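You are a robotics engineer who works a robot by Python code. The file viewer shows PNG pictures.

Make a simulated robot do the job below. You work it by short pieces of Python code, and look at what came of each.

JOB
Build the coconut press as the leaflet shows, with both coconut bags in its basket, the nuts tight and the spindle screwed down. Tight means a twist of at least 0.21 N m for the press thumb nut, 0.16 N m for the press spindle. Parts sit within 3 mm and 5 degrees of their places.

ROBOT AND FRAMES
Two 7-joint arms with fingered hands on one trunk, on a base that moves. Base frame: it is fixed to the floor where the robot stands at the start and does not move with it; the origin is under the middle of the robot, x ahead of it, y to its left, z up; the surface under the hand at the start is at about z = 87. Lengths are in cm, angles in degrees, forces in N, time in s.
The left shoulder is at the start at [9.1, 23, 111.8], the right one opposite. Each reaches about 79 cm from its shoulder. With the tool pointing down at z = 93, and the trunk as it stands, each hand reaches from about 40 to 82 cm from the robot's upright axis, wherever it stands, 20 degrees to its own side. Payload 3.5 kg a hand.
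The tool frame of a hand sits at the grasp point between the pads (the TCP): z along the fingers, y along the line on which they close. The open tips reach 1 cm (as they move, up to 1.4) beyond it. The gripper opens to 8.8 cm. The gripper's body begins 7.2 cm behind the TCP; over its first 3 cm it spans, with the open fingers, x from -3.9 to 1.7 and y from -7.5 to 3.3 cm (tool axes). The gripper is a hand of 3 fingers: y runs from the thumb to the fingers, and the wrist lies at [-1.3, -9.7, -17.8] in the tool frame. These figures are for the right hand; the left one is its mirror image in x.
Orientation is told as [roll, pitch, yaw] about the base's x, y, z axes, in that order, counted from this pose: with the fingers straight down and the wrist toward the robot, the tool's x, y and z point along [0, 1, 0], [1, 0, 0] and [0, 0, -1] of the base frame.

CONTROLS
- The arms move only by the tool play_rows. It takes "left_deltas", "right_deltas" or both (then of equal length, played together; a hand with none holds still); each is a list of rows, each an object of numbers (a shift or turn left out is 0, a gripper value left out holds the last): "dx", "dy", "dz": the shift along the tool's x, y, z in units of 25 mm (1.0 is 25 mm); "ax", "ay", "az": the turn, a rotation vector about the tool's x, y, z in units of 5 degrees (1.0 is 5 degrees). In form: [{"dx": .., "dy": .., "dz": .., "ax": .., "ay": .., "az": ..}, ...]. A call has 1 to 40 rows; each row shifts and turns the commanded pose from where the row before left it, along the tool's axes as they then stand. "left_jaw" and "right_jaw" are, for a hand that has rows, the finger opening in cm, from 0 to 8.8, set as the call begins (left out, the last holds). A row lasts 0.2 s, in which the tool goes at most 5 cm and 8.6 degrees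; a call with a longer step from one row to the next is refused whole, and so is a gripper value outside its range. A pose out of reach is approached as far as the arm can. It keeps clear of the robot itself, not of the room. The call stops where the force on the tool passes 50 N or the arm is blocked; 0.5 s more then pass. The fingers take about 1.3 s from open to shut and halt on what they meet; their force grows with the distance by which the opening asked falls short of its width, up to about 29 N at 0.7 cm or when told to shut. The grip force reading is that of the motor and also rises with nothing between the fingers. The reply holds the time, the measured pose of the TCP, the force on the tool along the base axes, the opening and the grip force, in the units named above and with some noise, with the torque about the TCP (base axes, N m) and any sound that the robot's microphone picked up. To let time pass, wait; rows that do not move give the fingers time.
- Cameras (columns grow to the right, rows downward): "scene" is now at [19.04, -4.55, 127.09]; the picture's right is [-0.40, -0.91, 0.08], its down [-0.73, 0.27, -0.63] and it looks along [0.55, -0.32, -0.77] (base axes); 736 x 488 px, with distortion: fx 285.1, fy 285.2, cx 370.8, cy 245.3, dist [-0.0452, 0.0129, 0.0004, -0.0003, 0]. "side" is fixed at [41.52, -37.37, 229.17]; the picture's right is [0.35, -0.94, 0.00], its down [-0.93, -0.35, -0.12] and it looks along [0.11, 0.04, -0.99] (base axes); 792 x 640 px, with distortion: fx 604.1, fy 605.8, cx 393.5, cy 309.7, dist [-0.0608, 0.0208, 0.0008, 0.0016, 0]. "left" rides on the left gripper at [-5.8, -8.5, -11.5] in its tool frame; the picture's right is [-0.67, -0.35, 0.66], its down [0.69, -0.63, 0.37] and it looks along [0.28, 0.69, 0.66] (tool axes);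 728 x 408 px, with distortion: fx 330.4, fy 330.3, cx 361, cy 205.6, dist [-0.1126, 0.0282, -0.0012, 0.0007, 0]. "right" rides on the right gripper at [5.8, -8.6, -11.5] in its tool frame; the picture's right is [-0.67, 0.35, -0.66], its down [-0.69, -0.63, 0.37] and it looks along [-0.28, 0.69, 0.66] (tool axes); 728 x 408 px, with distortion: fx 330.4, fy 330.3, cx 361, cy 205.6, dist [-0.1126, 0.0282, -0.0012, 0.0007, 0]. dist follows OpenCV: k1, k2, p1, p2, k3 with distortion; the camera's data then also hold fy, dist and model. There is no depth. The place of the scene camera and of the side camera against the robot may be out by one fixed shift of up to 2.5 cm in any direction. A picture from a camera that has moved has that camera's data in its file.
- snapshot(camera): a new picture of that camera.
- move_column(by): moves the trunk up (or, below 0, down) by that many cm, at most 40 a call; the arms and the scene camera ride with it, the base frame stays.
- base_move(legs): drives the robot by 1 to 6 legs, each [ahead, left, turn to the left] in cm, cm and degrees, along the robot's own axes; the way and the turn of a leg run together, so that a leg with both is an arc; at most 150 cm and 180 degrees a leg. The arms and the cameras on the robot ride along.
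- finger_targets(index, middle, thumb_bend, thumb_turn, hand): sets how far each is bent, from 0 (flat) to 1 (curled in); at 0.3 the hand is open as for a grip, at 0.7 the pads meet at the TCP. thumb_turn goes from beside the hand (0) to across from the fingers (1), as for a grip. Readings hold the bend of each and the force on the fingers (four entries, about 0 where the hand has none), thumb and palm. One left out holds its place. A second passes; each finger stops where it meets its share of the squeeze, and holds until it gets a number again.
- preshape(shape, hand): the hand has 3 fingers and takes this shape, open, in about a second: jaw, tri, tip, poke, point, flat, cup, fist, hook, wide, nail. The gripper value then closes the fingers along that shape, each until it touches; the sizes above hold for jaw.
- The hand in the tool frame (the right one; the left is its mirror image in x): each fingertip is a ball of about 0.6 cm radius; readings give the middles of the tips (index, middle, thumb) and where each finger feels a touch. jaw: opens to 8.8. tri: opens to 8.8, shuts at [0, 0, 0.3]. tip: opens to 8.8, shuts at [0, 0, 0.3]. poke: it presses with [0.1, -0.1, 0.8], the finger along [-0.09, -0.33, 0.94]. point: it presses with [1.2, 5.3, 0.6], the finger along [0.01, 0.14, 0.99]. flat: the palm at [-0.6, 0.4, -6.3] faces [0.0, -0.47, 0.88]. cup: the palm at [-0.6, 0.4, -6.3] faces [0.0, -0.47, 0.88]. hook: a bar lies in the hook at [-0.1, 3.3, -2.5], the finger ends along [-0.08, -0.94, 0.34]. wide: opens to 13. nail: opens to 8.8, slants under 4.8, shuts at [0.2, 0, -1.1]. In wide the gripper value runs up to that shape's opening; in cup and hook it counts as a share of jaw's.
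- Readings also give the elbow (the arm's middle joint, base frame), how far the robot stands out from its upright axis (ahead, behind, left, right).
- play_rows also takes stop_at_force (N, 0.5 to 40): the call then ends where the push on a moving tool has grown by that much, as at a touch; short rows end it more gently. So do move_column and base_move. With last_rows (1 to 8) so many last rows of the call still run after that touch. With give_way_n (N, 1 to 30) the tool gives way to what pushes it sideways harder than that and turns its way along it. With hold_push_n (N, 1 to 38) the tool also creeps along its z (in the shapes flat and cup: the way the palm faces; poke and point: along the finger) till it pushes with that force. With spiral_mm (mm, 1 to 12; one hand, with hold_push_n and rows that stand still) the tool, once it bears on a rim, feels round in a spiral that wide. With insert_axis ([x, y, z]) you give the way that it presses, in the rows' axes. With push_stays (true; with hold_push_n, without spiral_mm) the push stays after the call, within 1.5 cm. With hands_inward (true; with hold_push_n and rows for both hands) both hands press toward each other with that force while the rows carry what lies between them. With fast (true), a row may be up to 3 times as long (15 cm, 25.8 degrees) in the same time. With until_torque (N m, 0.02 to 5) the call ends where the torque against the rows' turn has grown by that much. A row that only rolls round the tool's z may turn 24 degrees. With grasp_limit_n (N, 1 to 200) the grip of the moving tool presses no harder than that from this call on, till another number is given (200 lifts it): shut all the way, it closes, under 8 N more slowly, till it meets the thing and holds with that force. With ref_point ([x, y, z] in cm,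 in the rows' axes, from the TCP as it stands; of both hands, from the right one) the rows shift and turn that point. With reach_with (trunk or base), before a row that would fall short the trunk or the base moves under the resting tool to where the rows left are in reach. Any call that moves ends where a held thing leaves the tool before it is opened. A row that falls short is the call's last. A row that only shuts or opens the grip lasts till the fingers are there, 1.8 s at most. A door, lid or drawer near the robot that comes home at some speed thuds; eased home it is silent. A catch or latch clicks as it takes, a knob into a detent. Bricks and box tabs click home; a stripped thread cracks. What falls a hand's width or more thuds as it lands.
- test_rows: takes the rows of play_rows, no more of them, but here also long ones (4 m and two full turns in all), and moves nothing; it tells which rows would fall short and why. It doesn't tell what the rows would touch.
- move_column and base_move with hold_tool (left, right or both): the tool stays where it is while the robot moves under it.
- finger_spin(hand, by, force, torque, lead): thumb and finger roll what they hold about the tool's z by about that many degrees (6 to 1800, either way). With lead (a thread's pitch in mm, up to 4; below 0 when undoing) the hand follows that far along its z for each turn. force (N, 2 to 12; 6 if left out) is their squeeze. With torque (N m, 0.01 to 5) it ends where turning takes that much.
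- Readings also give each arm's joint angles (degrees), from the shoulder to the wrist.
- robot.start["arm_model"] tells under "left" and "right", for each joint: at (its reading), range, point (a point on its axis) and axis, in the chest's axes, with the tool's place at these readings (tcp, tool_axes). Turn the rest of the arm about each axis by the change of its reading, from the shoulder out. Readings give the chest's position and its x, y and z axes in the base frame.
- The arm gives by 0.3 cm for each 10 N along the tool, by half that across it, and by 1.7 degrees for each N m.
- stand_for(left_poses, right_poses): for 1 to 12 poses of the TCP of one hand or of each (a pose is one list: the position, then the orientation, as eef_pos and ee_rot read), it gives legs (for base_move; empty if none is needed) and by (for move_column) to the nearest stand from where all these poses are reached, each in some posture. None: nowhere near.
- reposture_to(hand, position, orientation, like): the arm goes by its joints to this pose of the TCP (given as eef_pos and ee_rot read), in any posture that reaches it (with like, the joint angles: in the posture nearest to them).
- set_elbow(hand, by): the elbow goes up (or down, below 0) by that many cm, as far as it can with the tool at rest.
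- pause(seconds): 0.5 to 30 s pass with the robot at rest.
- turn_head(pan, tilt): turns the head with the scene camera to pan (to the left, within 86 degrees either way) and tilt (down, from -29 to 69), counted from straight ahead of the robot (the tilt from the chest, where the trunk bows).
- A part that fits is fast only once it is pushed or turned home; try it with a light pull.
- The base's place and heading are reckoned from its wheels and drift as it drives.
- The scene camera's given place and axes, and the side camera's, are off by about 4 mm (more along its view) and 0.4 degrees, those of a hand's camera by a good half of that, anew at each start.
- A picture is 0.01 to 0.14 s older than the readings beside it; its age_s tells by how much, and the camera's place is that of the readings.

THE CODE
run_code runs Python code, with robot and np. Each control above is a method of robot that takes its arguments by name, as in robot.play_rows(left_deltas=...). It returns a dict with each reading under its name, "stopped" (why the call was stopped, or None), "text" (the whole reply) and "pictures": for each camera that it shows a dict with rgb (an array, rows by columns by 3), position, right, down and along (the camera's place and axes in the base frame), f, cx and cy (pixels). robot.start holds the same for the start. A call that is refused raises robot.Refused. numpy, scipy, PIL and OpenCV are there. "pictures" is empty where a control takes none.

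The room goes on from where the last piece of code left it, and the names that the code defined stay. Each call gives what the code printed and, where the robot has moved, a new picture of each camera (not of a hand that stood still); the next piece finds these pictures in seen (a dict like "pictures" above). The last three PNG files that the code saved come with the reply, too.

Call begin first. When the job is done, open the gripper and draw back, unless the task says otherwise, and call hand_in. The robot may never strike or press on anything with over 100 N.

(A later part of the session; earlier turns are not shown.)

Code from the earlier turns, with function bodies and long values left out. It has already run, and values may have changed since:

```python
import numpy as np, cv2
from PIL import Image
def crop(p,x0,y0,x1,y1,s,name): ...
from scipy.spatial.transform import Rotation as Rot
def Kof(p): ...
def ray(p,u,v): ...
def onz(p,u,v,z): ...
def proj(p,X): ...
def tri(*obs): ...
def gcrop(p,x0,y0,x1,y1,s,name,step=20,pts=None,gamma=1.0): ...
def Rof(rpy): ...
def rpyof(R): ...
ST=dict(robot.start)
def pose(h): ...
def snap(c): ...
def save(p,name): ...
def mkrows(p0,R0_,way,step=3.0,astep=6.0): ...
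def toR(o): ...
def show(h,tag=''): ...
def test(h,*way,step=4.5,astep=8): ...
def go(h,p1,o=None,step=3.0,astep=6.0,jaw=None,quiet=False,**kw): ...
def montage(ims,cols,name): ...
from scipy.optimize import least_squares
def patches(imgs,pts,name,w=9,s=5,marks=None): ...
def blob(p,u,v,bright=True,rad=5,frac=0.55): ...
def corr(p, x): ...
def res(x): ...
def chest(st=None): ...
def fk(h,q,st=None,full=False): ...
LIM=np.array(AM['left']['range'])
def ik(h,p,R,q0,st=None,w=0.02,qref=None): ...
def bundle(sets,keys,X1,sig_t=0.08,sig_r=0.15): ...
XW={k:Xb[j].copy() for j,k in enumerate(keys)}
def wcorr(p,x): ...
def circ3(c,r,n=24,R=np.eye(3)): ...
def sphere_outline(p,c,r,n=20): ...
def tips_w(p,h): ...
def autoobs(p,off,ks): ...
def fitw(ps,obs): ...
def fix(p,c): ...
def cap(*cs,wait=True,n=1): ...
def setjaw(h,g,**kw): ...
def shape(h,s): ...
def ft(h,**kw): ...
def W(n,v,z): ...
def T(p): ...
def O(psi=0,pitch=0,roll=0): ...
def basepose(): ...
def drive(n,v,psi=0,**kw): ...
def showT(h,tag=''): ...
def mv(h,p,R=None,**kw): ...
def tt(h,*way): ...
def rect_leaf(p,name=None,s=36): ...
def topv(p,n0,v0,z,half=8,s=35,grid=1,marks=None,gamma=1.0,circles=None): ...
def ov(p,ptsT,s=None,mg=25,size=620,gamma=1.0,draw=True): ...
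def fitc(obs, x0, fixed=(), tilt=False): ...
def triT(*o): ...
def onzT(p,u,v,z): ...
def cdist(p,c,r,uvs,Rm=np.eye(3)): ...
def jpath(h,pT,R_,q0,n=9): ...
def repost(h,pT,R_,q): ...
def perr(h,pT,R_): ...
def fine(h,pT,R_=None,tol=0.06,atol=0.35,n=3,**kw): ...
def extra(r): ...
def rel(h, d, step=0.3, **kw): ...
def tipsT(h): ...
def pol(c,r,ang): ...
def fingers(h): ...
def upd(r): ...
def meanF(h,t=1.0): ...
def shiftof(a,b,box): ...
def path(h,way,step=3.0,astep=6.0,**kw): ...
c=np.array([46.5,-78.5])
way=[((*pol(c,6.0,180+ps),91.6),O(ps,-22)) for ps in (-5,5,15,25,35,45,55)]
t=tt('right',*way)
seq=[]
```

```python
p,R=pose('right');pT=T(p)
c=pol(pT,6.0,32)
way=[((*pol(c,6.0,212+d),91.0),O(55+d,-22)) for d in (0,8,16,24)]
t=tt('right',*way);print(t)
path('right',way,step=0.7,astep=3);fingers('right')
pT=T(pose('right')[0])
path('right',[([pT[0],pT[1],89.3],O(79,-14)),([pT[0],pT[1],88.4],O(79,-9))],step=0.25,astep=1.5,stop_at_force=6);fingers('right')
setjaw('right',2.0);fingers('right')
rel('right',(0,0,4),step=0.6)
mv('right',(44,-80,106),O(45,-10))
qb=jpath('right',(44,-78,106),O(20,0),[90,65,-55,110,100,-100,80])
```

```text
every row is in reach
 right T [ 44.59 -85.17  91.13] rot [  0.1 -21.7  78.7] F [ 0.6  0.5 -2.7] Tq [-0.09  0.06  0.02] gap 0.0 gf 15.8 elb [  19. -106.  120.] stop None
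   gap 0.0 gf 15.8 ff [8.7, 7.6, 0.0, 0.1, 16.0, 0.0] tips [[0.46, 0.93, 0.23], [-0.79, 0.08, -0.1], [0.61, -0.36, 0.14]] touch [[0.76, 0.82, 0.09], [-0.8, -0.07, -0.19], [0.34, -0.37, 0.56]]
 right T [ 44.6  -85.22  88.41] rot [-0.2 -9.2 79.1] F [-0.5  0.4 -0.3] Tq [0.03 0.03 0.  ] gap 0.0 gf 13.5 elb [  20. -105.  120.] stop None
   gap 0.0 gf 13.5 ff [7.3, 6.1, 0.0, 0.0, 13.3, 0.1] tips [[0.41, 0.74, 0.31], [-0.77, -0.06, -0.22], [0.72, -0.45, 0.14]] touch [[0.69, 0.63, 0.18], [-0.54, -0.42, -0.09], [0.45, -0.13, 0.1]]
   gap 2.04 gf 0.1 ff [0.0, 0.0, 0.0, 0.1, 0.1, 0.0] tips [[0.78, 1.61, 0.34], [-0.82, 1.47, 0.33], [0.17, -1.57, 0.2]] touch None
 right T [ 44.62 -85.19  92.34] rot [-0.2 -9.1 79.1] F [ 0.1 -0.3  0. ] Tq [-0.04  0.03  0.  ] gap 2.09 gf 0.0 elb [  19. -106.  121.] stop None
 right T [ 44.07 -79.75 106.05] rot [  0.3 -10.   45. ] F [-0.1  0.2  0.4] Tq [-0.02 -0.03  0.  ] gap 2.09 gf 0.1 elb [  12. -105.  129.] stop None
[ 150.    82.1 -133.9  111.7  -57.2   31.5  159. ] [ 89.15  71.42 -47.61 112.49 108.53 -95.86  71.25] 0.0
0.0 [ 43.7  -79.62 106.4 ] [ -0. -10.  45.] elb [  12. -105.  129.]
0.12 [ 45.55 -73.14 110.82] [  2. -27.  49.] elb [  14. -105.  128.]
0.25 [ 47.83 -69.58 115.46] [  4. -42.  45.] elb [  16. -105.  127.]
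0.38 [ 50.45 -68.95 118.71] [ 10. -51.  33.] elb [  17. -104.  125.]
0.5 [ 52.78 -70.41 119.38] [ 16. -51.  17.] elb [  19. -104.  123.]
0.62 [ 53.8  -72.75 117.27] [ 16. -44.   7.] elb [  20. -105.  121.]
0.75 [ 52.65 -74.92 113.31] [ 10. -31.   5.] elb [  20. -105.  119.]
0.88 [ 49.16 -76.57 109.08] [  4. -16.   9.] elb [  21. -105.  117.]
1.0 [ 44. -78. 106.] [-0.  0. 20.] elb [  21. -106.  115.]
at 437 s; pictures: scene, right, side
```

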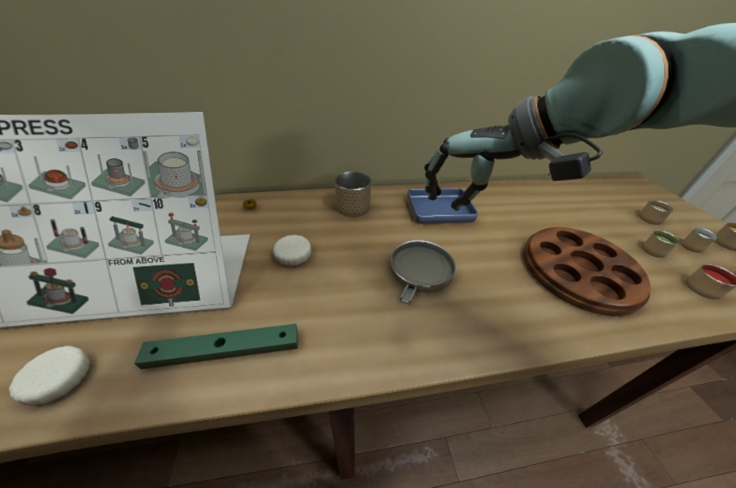

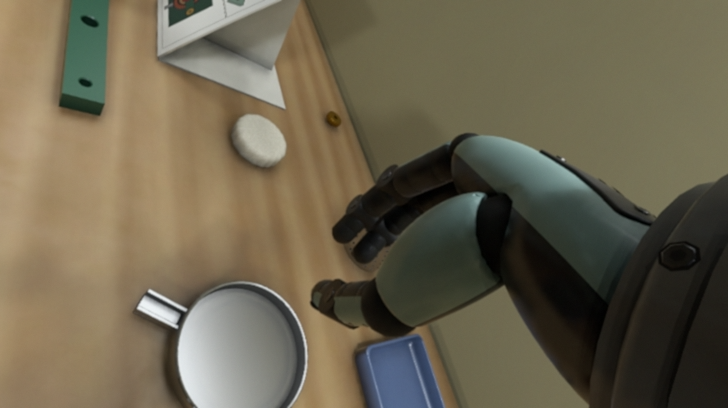

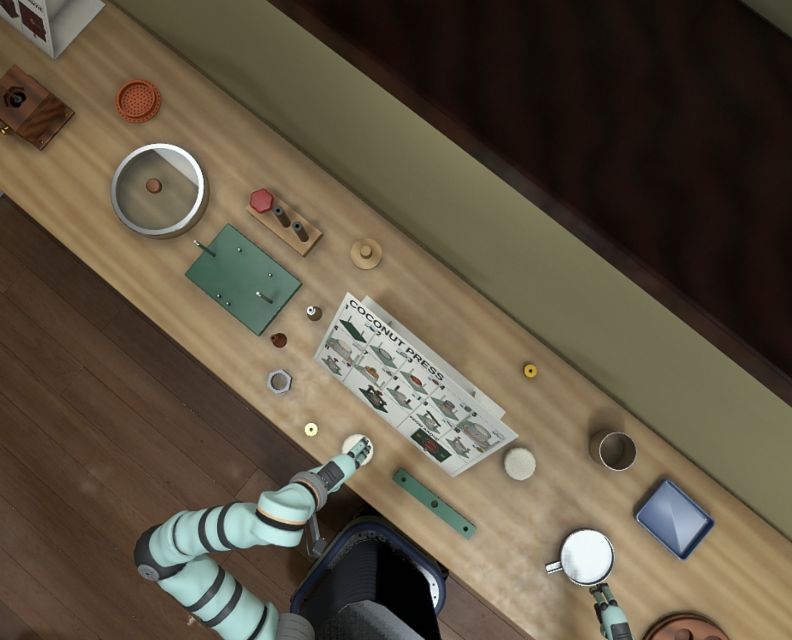

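```python
repost('right',(44,-78,106),O(20,0),qb)
shape('right','tri');setjaw('right',1.5)
fine('right',(45,-83,98),O(5,0))
p=cap('right');print(ST['right_joint angles'])
Image.fromarray(topv(p,48,-80,88.8,half=10,s=45)).save('pan13.png')
def stand(n,v,psi=0,dz=0):
    # a pretend state with the base moved
    n0,v0,ps0=basepose();cp,cR=chest();Rz=Rot.from_euler('z',psi-ps0,degrees=True).as_matrix()
    return {'chest position':W(n,v,dz)+Rz@(cp-W(n0,v0,0)),'chest axes':(Rz@cR).T}
def sweep(h,pT,R_,st=None,q0=None):
    for q1 in (60,80,100,120,140):
        qq=np.array(q0 if q0 is not None else [q1,60,-60,110,90,-90,80],float);qq[0]=q1
        def f(q):
            a,B=fk(h,q,st);return np.r_[a-W(*pT),Rot.from_matrix(B.T@R_).as_rotvec(degrees=True)*0.5,(q[0]-q1)*0.2]
        s=least_squares(f,qq,bounds=(LIM[:,0]-.1,LIM[:,1]+.1))
        print('   ',s.x.round(0),'err %.2f'%np.linalg.norm(s.fun[:6]),'elb',T(fk(h,s.x,st,full=True)[2][3]).round(0))
for n,v in ((-6,29),(-9,22)):
    print(n,v);sweep('right',(43.5,15.4,90),O(36,-22),stand(n,v))
```

```text
right T [ 43.92 -77.99 106.02] rot [-0.3  0.2 20. ] F [-0.1 -0.3  0. ] Tq [ 0.02 -0.    0.  ] gap 2.09 gf 0.0 elb [  21. -106.  115.] stop None
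[90.7, 71.8, -48.8, 113.2, 108.9, -96.0, 72.3]
 right T [ 45.02 -82.97  97.99] rot [-0.3  0.1  4.9] F [-0.5 -0.8  0.2] Tq [ 0.   -0.01 -0.04] gap 1.44 gf 0.1 elb [  19. -108.  112.] stop None
[79.9, 76.0, -52.5, 117.8, 93.7, -90.8, 84.0]
-6 29
    [ 60.  76. -57. 132.  44. -47.  70.] err 0.00 elb [ 19. -20. 106.]
    [ 80.  80. -81. 133.  31. -41.  86.] err 0.00 elb [ 20. -20. 112.]
    [ 100.   80. -105.  133.   17.  -38.  104.] err 0.00 elb [ 22. -18. 117.]
    [ 120.   74. -130.  132.    0.  -38.  129.] err 0.00 elb [ 23. -15. 122.]
    [ 134.   64. -147.  131.  -11.  -41.  152.] err 0.54 elb [ 24. -10. 127.]
-9 22
    [ 60.  56. -51. 124.  49. -63.  66.] err 0.00 elb [ 21. -21. 100.]
    [ 80.  64. -76. 124.  39. -52.  85.] err 0.00 elb [ 23. -22. 108.]
    [ 100.   65. -100.  124.   27.  -45.  104.] err 0.00 elb [ 24. -20. 115.]
    [ 120.   59. -124.  124.   11.  -43.  132.] err 0.00 elb [ 25. -15. 122.]
    [ 137.   43. -147.  123.   -5.  -47.  169.] err 0.23 elb [ 25.  -6. 128.]
at 446 s; pictures: scene, right, side, pan13.png
```

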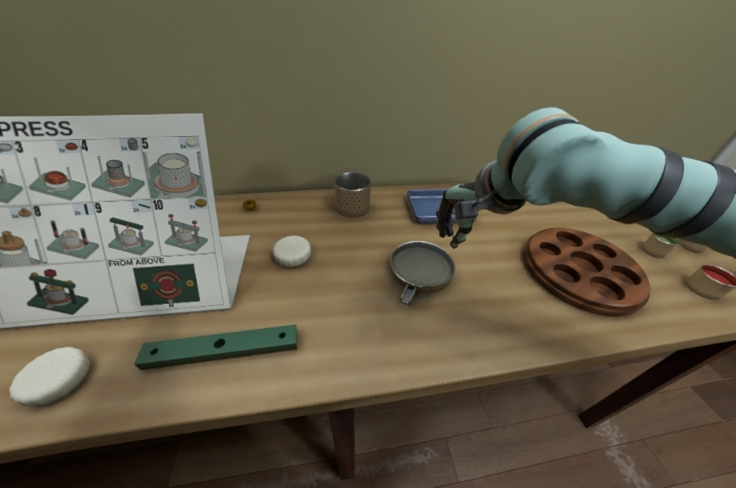

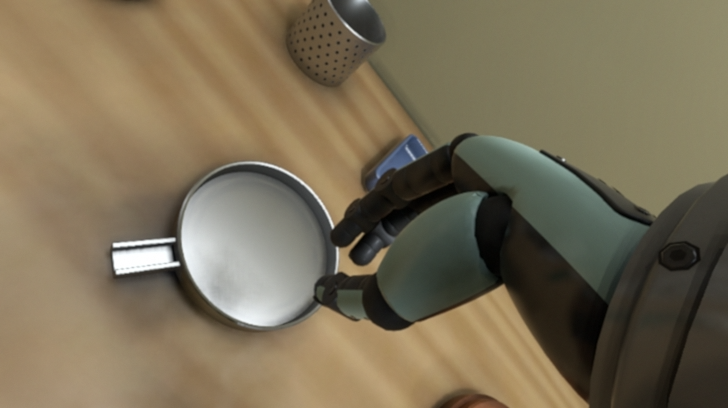

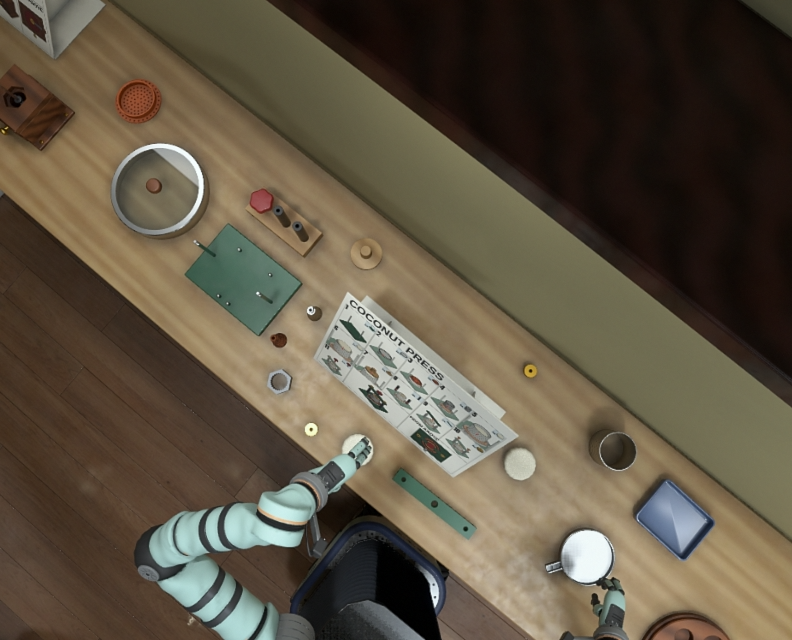

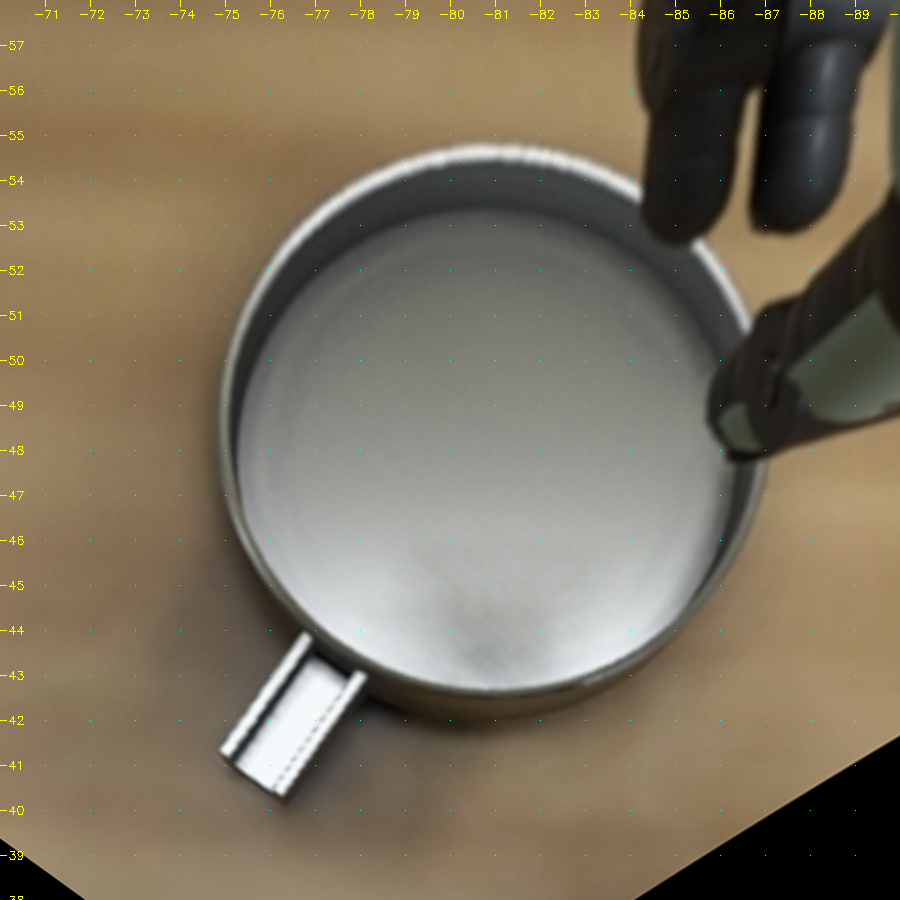

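```python
PANC=np.array([48.62,-81.02]);psi=0.6
g=pol(PANC,6.05,180+psi)
fine('right',(*g,90.5),O(psi,-7))
fine('right',(*g,88.7),O(psi,-7),step=0.3,stop_at_force=3,n=1)
rel('right',(0,0,-0.8),step=0.06,stop_at_force=2.5);fingers('right')
setjaw('right',0,grasp_limit_n=18);showT('right');fingers('right')
seq=[cap('right')];PAN_GRIP0=(pose('right'),seq[0])
p,R=pose('right');pT=T(p)
path('right',[(pT+[0,0,1.2],O(psi,-13)),(pT+[0,0,4],O(psi,-24))],step=0.4,astep=1.5);fingers('right');print(ST['right_joint angles'])
for i in range(8):
    upd(robot.pause(seconds=1.5));seq.append(cap('right'));fingers('right')
print(meanF('right'))
montage([gcrop(q,170,90,420,320,1.9,None) for q in seq],3,'pan14.png')
```

```text
right T [ 42.63 -81.04  90.39] rot [ 0.2 -6.9  0.3] F [-0.7 -0.4  0.3] Tq [-0.02 -0.04  0.01] gap 1.45 gf 0.1 elb [  18. -108.  108.] stop None
 right T [ 42.64 -81.05  88.61] rot [ 0.1 -6.7  0.7] F [ 0.6 -0.2 -0.1] Tq [ 0.02 -0.   -0.01] gap 1.45 gf 0.0 elb [  18. -108.  107.] stop None
  >> stopped in row 7 (right hand): the force on the tool changed by as much as was asked; the commanded pose now lies on the row's line, as far along as the tool got
 right T [ 42.62 -81.23  88.28] rot [ 0.1 -6.8  0.7] F [0.3 0.5 2.5] Tq [-0.05 -0.02  0.  ] gap 1.46 gf 0.0 elb [  18. -108.  106.] stop stopped in row 7 (right hand): the force on the tool changed by as much as was asked; the commanded pose now lies on the row's line, as far along as the tool got
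   gap 1.46 gf 0.0 ff [0.3, 1.3, 0.0, 0.0, 0.0, 0.0] tips [[0.71, 1.25, 0.24], [-0.65, 1.37, 0.3], [-0.02, -1.39, 0.17]] touch [[1.1, 1.37, 1.02], [-1.1, 1.2, 0.94], None]
 right T [ 42.76 -81.17  88.34] rot [-0.  -6.9  0.6] F [ 2.  -0.2  2. ] Tq [-0.02 -0.08  0.  ] gap 0.0 gf 17.7 elb [  18. -109.  106.] stop None
   gap 0.0 gf 17.7 ff [9.2, 4.7, 0.0, 0.0, 9.2, 0.0] tips [[0.81, 0.57, 0.35], [-0.69, 0.56, 0.26], [-0.02, -0.56, 0.21]] touch [[0.73, 0.42, 0.73], [-0.86, 0.17, 0.27], [0.06, -0.23, 0.31]]
 right T [ 42.55 -81.12  92.24] rot [ -0.3 -24.    0.3] F [ 0.4  0.3 -1.9] Tq [-0.01  0.09 -0.03] gap 0.0 gf 18.0 elb [  17. -109.  106.] stop None
   gap 0.0 gf 18.0 ff [10.1, 11.5, 0.0, 0.0, 20.0, 0.0] tips [[0.7, 0.5, 0.39], [-0.6, 0.57, 0.43], [0.05, -0.5, 0.22]] touch [[0.78, 0.4, -0.13], [-0.71, 0.43, 0.25], [0.0, -0.14, 0.31]]
[61.7, 73.8, -55.0, 137.6, 46.8, -92.2, 111.3]
   gap 0.0 gf 18.0 ff [10.3, 11.8, 0.1, 0.0, 20.5, 0.0] tips [[0.7, 0.5, 0.39], [-0.6, 0.57, 0.43], [0.02, -0.35, 0.1]] touch [[0.86, 0.47, -0.04], [-0.58, 0.41, 0.19], [0.03, -0.1, 0.39]]
   gap 0.0 gf 18.2 ff [11.6, 11.5, 0.0, 0.0, 20.8, 0.1] tips [[0.95, 0.5, 0.38], [-0.71, 0.65, 0.39], [0.03, -0.46, 0.11]] touch [[0.9, 0.39, -0.13], [-0.69, 0.37, 0.25], [0.12, -0.12, 0.27]]
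   gap 0.0 gf 18.8 ff [11.1, 11.6, 0.1, 0.0, 20.6, 0.0] tips [[0.95, 0.5, 0.38], [-0.71, 0.65, 0.39], [-0.02, -0.52, 0.31]] touch [[0.91, 0.34, -0.02], [-0.85, 0.34, 0.25], [-0.02, -0.27, 0.42]]
   gap 0.0 gf 17.7 ff [11.2, 11.5, 0.1, 0.1, 21.0, 0.0] tips [[0.95, 0.5, 0.38], [-0.71, 0.65, 0.39], [0.08, -0.49, 0.16]] touch [[1.05, 0.43, 0.01], [-0.6, 0.24, 0.23], [0.09, -0.18, 0.42]]
   gap 0.0 gf 17.9 ff [11.3, 11.6, 0.0, 0.0, 21.1, 0.1] tips [[0.95, 0.5, 0.38], [-0.71, 0.65, 0.39], [0.08, -0.49, 0.16]] touch [[0.86, 0.4, 0.02], [-0.66, 0.29, 0.19], [0.13, -0.13, 0.38]]
   gap 0.0 gf 18.1 ff [10.8, 11.7, 0.0, 0.0, 21.3, 0.0] tips [[0.79, 0.51, 0.44], [-0.69, 0.6, 0.25], [-0.14, -0.46, 0.2]] touch [[0.8, 0.49, -0.04], [-0.77, 0.26, 0.2], [0.05, -0.16, 0.44]]
   gap 0.0 gf 18.0 ff [10.8, 11.6, 0.0, 0.0, 21.3, 0.0] tips [[0.79, 0.51, 0.44], [-0.69, 0.6, 0.25], [-0.14, -0.46, 0.2]] touch [[0.79, 0.44, -0.09], [-0.72, 0.29, 0.17], [0.03, -0.22, 0.38]]
   gap 0.0 gf 17.9 ff [11.1, 12.4, 0.0, 0.0, 21.6, 0.0] tips [[0.96, 0.51, 0.37], [-0.69, 0.6, 0.25], [-0.14, -0.46, 0.2]] touch [[1.02, 0.34, -0.07], [-0.7, 0.32, 0.19], [0.01, -0.28, 0.42]]
(array([-0.69,  0.83, -2.9 ]), array([ 0.01,  0.12, -0.01]))
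at 474 s; pictures: scene, right, side, pan14.png
```

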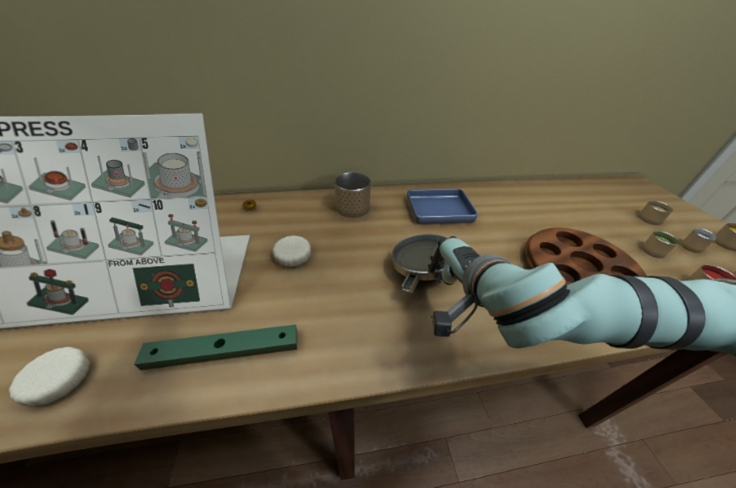

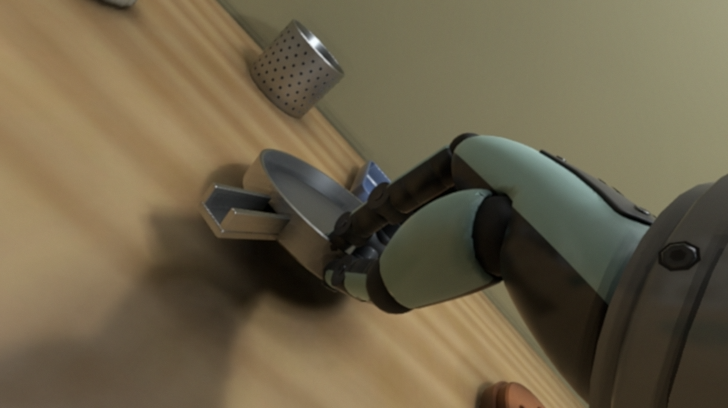

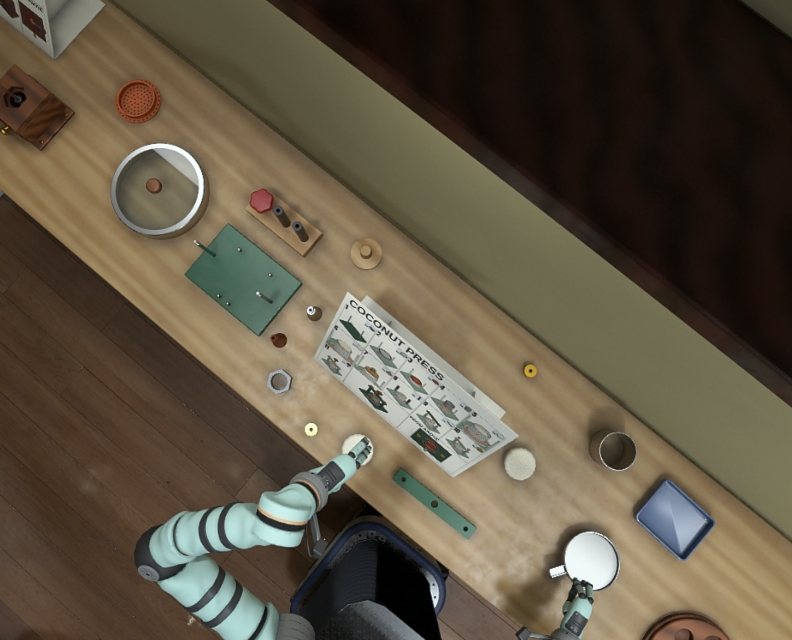

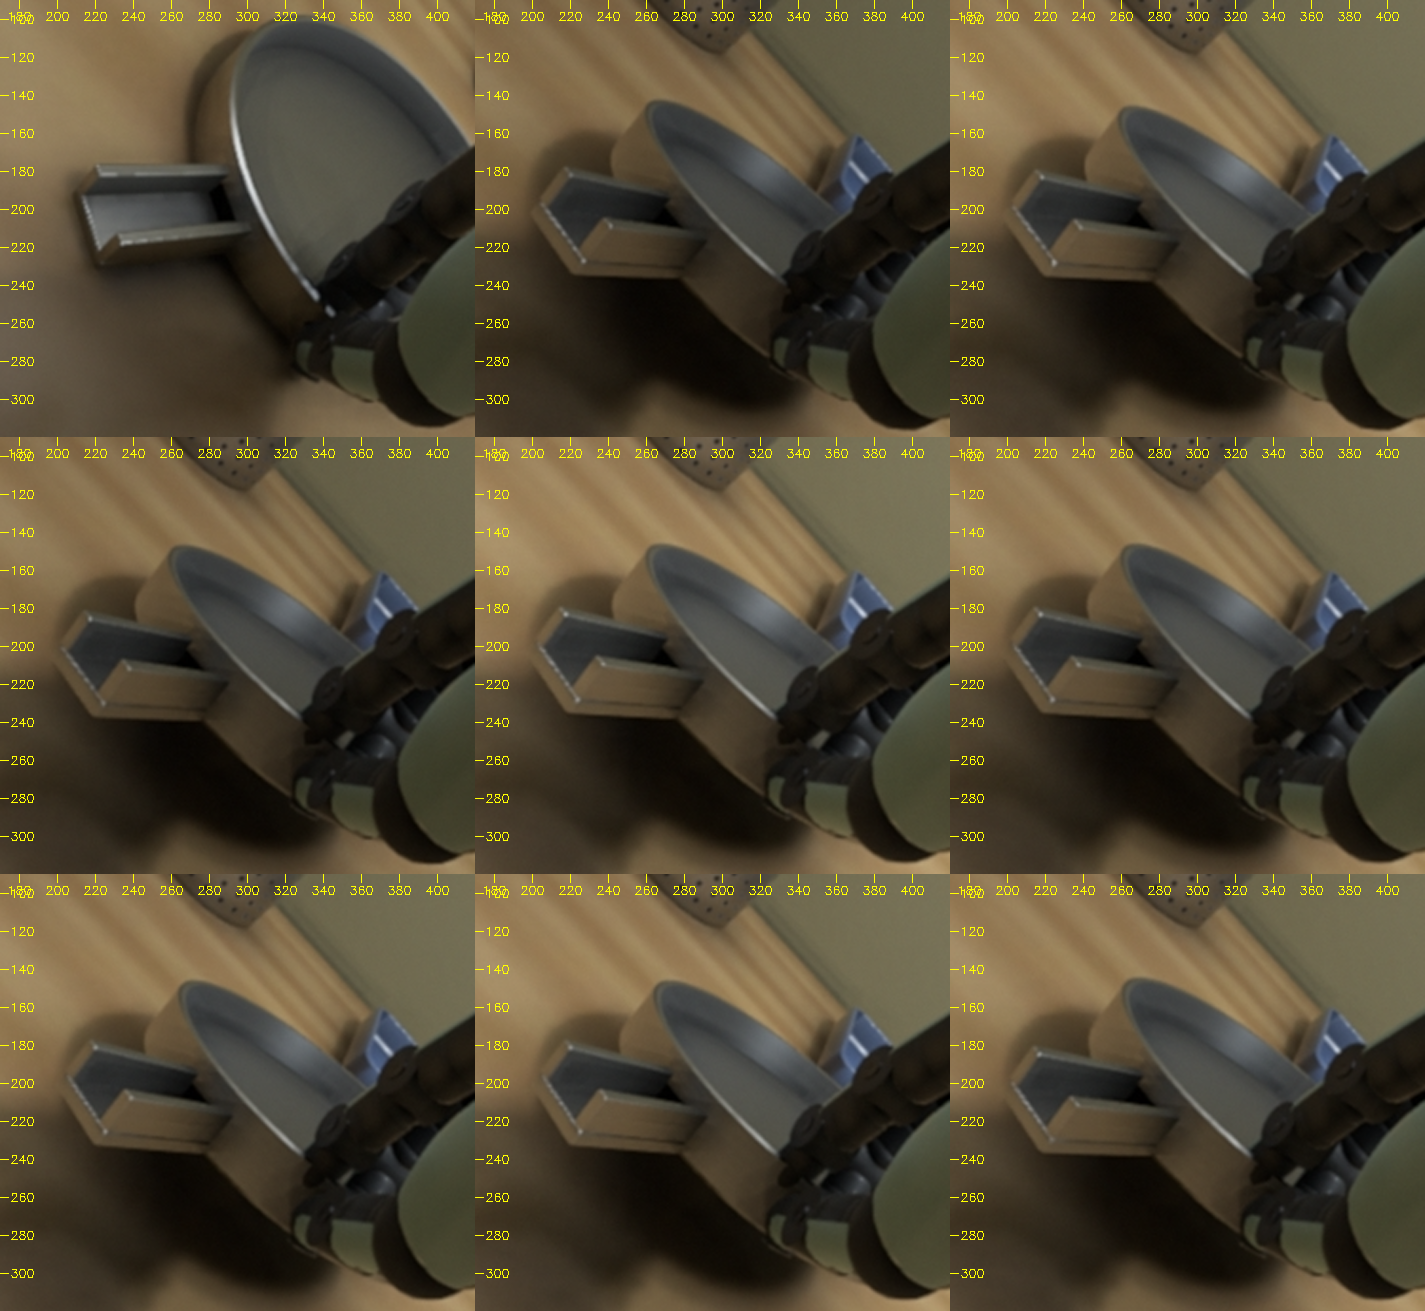

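```python
print(tt('right',((41,-74,99.5),O(15,-24))))
mv('right',(41,-74,99.5),O(15,-24),step=1.0,astep=2);fingers('right');print(ST['right_joint angles'])
r=drive(-18,-60.3,0);showT('right');fingers('right');showT('left')
upd(robot.turn_head(pan=0,tilt=30))
```

```text
every row is in reach
 right T [ 41.17 -73.96  99.57] rot [  0.2 -24.1  14.9] F [ 0.8 -0.4 -2.3] Tq [-0.03  0.1   0.03] gap 0.0 gf 18.2 elb [  19. -107.  109.] stop None
   gap 0.0 gf 18.2 ff [10.1, 11.9, 0.0, 0.0, 20.8, 0.0] tips [[0.96, 0.51, 0.37], [-0.69, 0.6, 0.25], [-0.04, -0.6, 0.18]] touch [[0.91, 0.48, 0.0], [-0.68, 0.29, 0.23], [0.06, -0.27, 0.39]]
[74.5, 71.2, -51.5, 139.5, 61.5, -88.5, 100.8]
base [-17.8  -60.67   0.  ] stop None out [53.1, 26.0, 58.6, 53.1]
 right T [ 32.4  -73.51  99.57] rot [  0.  -24.2  15.6] F [ 0.9 -0.7 -2.7] Tq [-0.08  0.11  0.  ] gap 0.0 gf 18.5 elb [  11. -107.  109.] stop None
   gap 0.0 gf 18.5 ff [11.4, 11.6, 0.0, 0.1, 21.7, 0.0] tips [[0.96, 0.51, 0.37], [-0.73, 0.49, 0.37], [0.14, -0.58, 0.2]] touch [[0.93, 0.3, -0.05], [-0.77, 0.29, 0.09], [0.12, -0.31, 0.29]]
 left T [ 26.27 -24.45 117.86] rot [ -0.2   0.2 -10.2] F [ 0.2 -0.3  0.5] Tq [-0.    0.01  0.03] gap 8.75 gf 0.1 elb [ -5.  -9. 121.] stop None
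at 479 s; pictures: scene, right, left, side
```

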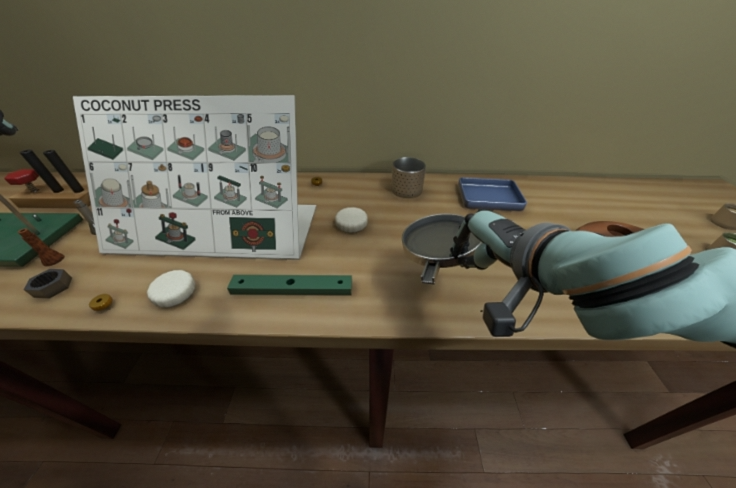

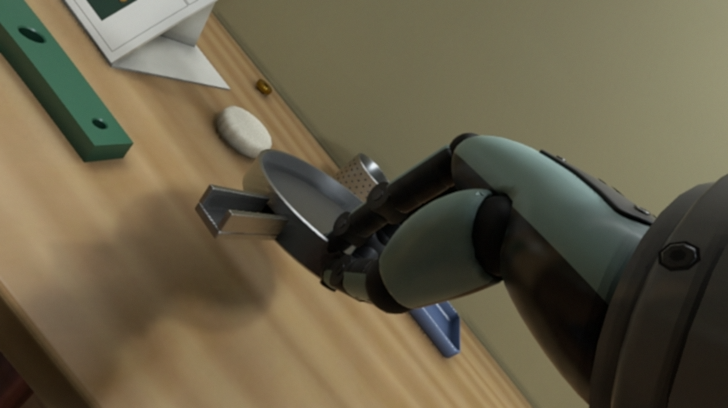

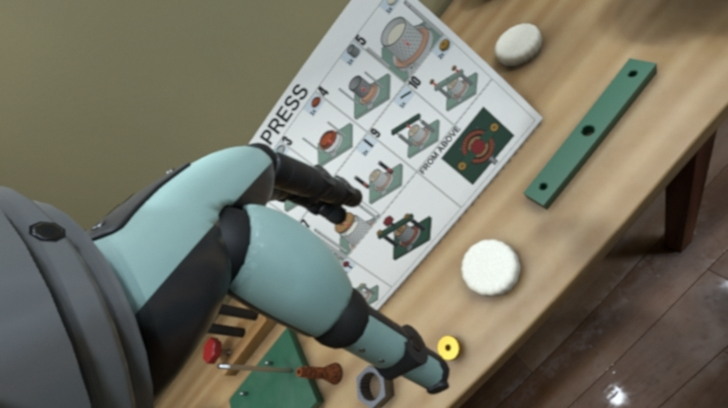

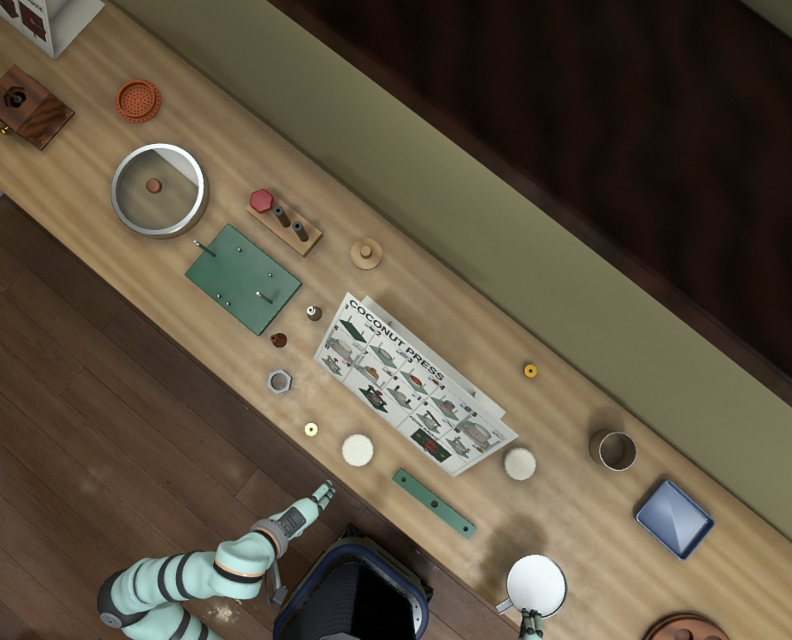

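```python
r=drive(-18,-20,0,stop_at_force=12);showT('right');fingers('right');print(ST['time'])
if not r['stopped']:
    save(cap('right',wait=False),'leg1.png')
    r=drive(-18,25,0,stop_at_force=12);showT('right');fingers('right');showT('left');print(ST['time'])
```

```text
base [-17.89 -20.79   0.4 ] stop None out [53.1, 26.0, 58.5, 53.1]
 right T [ 31.94 -33.47  99.64] rot [  0.2 -24.   15.9] F [-0.3  0.1 -2.9] Tq [-0.03  0.15 -0.01] gap 0.0 gf 18.1 elb [ 11. -67. 109.] stop None
   gap 0.0 gf 18.1 ff [11.1, 11.0, 0.0, 0.0, 20.0, 0.0] tips [[0.96, 0.51, 0.37], [-0.73, 0.49, 0.37], [-0.02, -0.59, 0.19]] touch [[0.89, 0.29, 0.08], [-0.74, 0.37, 0.16], [-0.02, -0.28, 0.34]]
488.2
base [-18.02  23.99   0.3 ] stop None out [53.1, 26.0, 58.6, 53.1]
 right T [32.16 10.31 99.57] rot [  0.1 -24.3  15.4] F [-0.   0.7 -2.8] Tq [-0.06  0.14 -0.01] gap 0.0 gf 17.5 elb [ 11. -23. 109.] stop None
   gap 0.0 gf 17.5 ff [10.6, 11.4, 0.0, 0.0, 20.3, 0.0] tips [[0.85, 0.35, 0.41], [-0.77, 0.57, 0.44], [-0.02, -0.59, 0.19]] touch [[0.92, 0.22, 0.07], [-0.81, 0.3, 0.22], [-0.04, -0.29, 0.42]]
 left T [ 26.22  59.38 117.99] rot [ -0.2   0.  -10.3] F [ 0.1 -1.   0.7] Tq [ 0.   -0.01 -0.01] gap 8.75 gf 0.1 elb [ -5.  75. 121.] stop None
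497.8
at 498 s; pictures: scene, right, left, side, leg1.png
```

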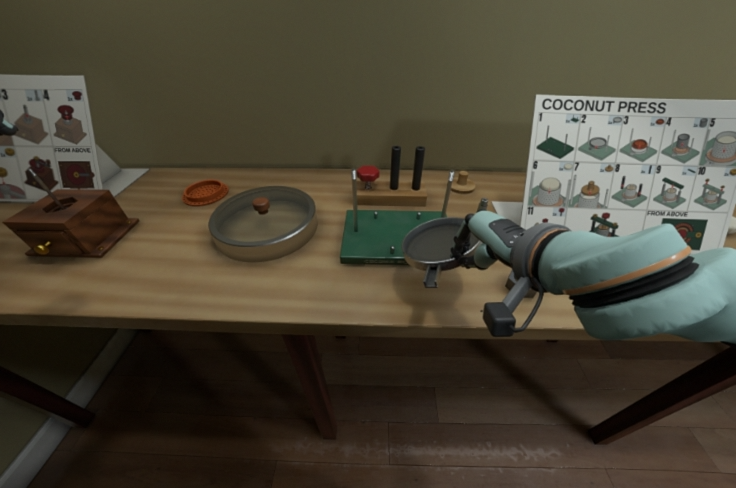

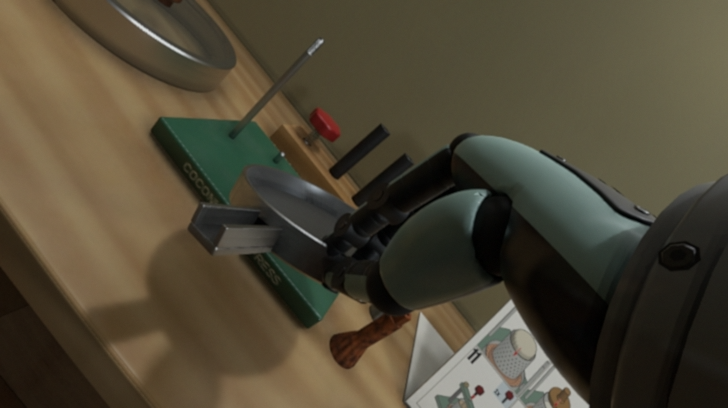

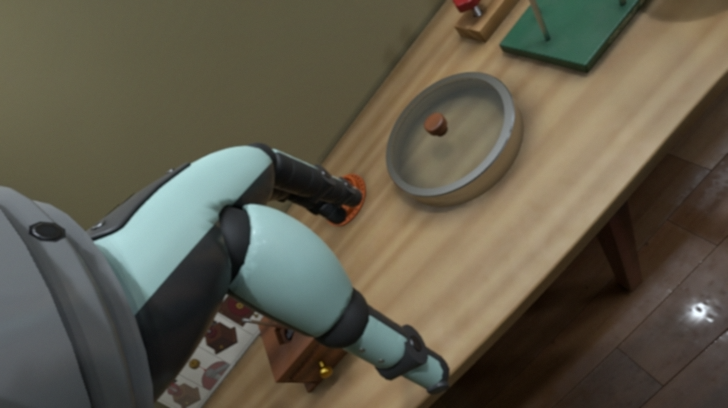

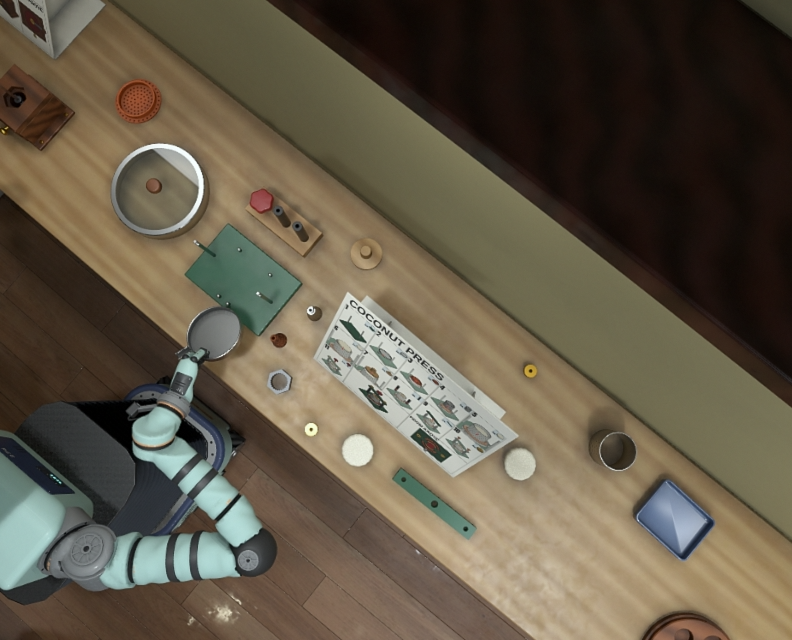

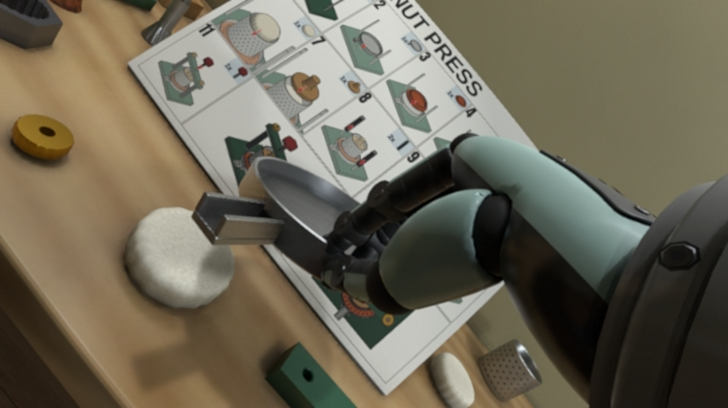

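```python
XT0={k:T(v) for k,v in XW.items()}
XT=dict(XT0)
def reloc(p,ks,off=(0,0,0),rad=5,show=None):
    def tf(x):
        c=np.array([48.4,19,0]);Rz=Rot.from_euler('z',x[2],degrees=True).as_matrix()
        return {k:Rz@(v-c)+c+[x[0],x[1],0] for k,v in XT0.items()}
    X=tf(off);ob={}
    for k in ks:
        u,v=proj(p,W(*X[k]))[0]
        if 5<u<p['rgb'].shape[1]-5 and 5<v<p['rgb'].shape[0]-5: ob[k]=blob(p,u,v,bright=k.startswith('p'),rad=rad)
    s=least_squares(lambda x:np.concatenate([proj(p,W(*tf(x)[k]))[0]-uv for k,uv in ob.items()]),np.array(off,float),loss='soft_l1',f_scale=0.7)
    print('reloc',s.x,dict(zip(ob,np.hypot(*s.fun.reshape(-1,2).T).round(1))))
    return s.x,tf(s.x)
print(tt('left',((44,27,113),O(-10,22))))
mv('left',(44,27,113),O(-10,22),step=4);print(ST['left_joint angles'])
pl=cap('left')
Image.fromarray(ov(pl,np.array(list(XT0.values())),size=1100)).save('l1.png')
```

```text
every row is in reach
 left T [ 44.09  26.98 112.92] rot [ 0.2 22.2 -9.9] F [-0.3 -0.7  0.6] Tq [-0.02 -0.02  0.02] gap 8.77 gf 0.0 elb [ 19.  44. 123.] stop None
[124.3, 27.2, -76.2, 37.3, 136.9, -117.3, 67.5]
at 501 s; pictures: scene, left, side, l1.png
```

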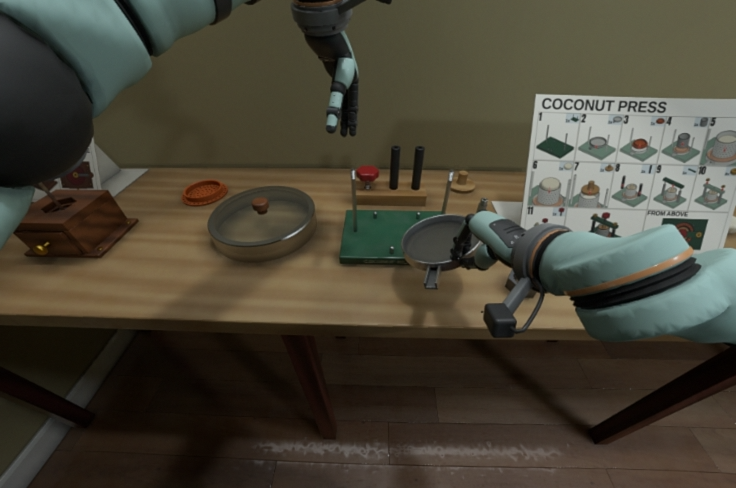

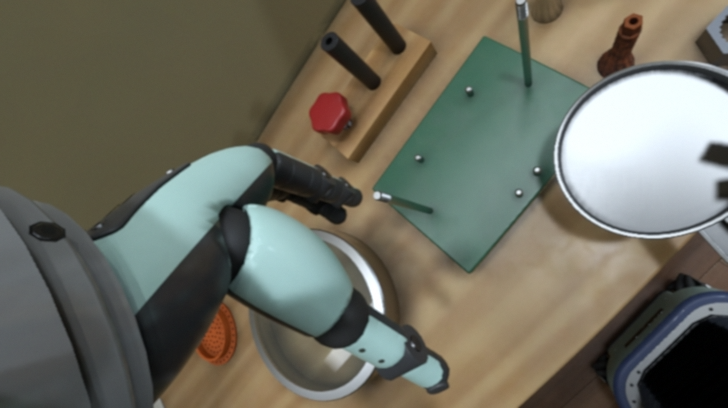

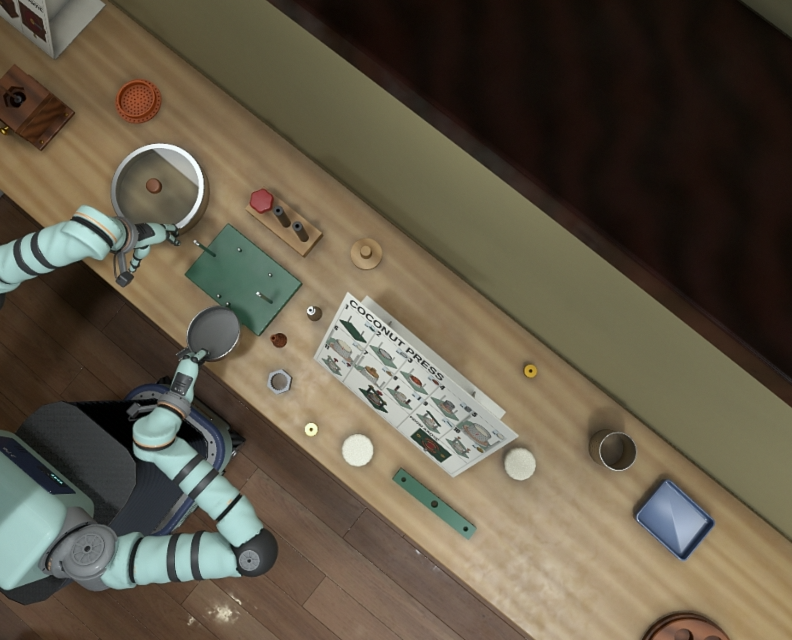

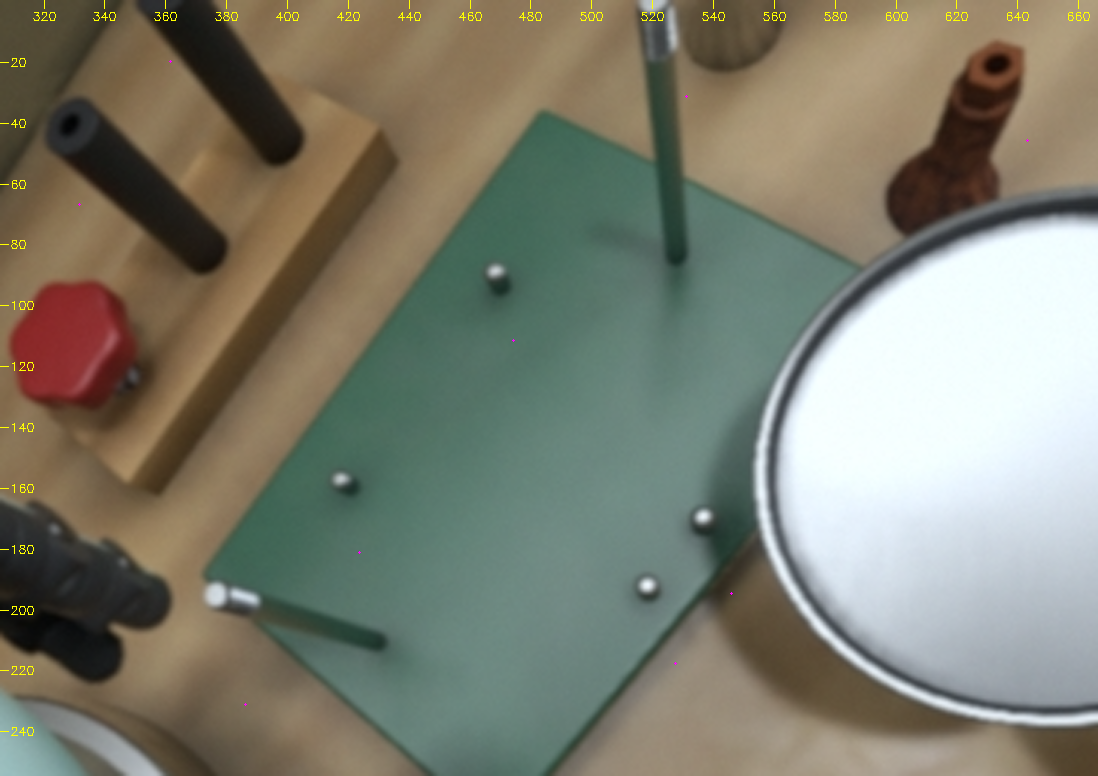

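```python
o=onzT(pl,468.5,89,90.39)-XT0['pinBR'];print(o)
OFF,XT=reloc(pl,['pinBR','pinBL','pinFR','pinFL','postL','sp1','brown'],(o[0],o[1],0))
PC_=(XT['postL']+XT['postR'])/2;print(PC_,{k:v for k,v in XT.items()})
# plate top height from the post feet
print(onzT(pl,528,85,88.5),onzT(pl,430,210.5,88.5))
HEAD=OFF[2]
def panpose(c,z,psi,pitch): return (*pol(c,6.05,180+psi),z),O(psi,pitch)
w1=panpose((PC_[0]-9,PC_[1]),98.5,36+HEAD,-26);w2=panpose((PC_[0]-1.5,PC_[1]),95.5,36+HEAD,-26)
t=tt('right',w1,w2);print(t,w1[0],w2[0])
if t.startswith('every'):
    path('right',[w1],step=1.0,astep=2.5);fingers('right');print(ST['right_joint angles'])
    pl,ps=cap('left','scene',wait=False)
```

```text
[ 2.1  -1.83 -0.  ]
reloc [ 2.25 -1.75 -1.39] {'pinBR': np.float64(0.2), 'pinBL': np.float64(0.1), 'pinFR': np.float64(0.1), 'pinFL': np.float64(0.2), 'postL': np.float64(0.7), 'sp1': np.float64(0.6), 'brown': np.float64(0.5)}
[ 50.66  17.25 103.24] {'pinBR': array([55.26, 12.31, 90.39]), 'pinBL': array([55.53, 21.86, 90.35]), 'pinFR': array([44.01, 15.96, 90.41]), 'pinFL': array([44.09, 18.82, 90.4 ]), 'postR': array([ 50.42,   8.41, 103.25]), 'postL': array([ 50.91,  26.09, 103.23]), 'sp1': array([ 67.23,  17.08, 100.38]), 'sp2': array([ 67.05,  11.54, 100.4 ]), 'brown': array([44.51,  1.68, 94.63]), 'silver': array([54.45, -1.04, 94.58])}
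[50.45  8.36 88.5 ] [50.97 26.17 88.5 ]
every row is in reach (np.float64(36.683763166472616), np.float64(13.810367594468424), 98.5) (np.float64(44.183763166472616), np.float64(13.810367594468424), 95.5)
 right T [36.69 14.   98.48] rot [ -0.1 -25.9  35. ] F [ 0.1  0.3 -3.6] Tq [-0.06  0.11  0.  ] gap 0.0 gf 17.8 elb [ 11. -23. 108.] stop None
   gap 0.0 gf 17.8 ff [10.6, 8.8, 0.0, 0.1, 19.3, 0.1] tips [[0.35, 0.41, 0.32], [-0.96, 0.41, 0.38], [-0.09, -0.67, 0.23]] touch [[0.37, 0.2, 0.14], [-0.84, 0.24, 0.06], [-0.11, -0.39, 0.44]]
[72.6, 67.8, -52.3, 124.8, 58.3, -56.7, 67.5]
at 504 s; pictures: scene, right, side
```

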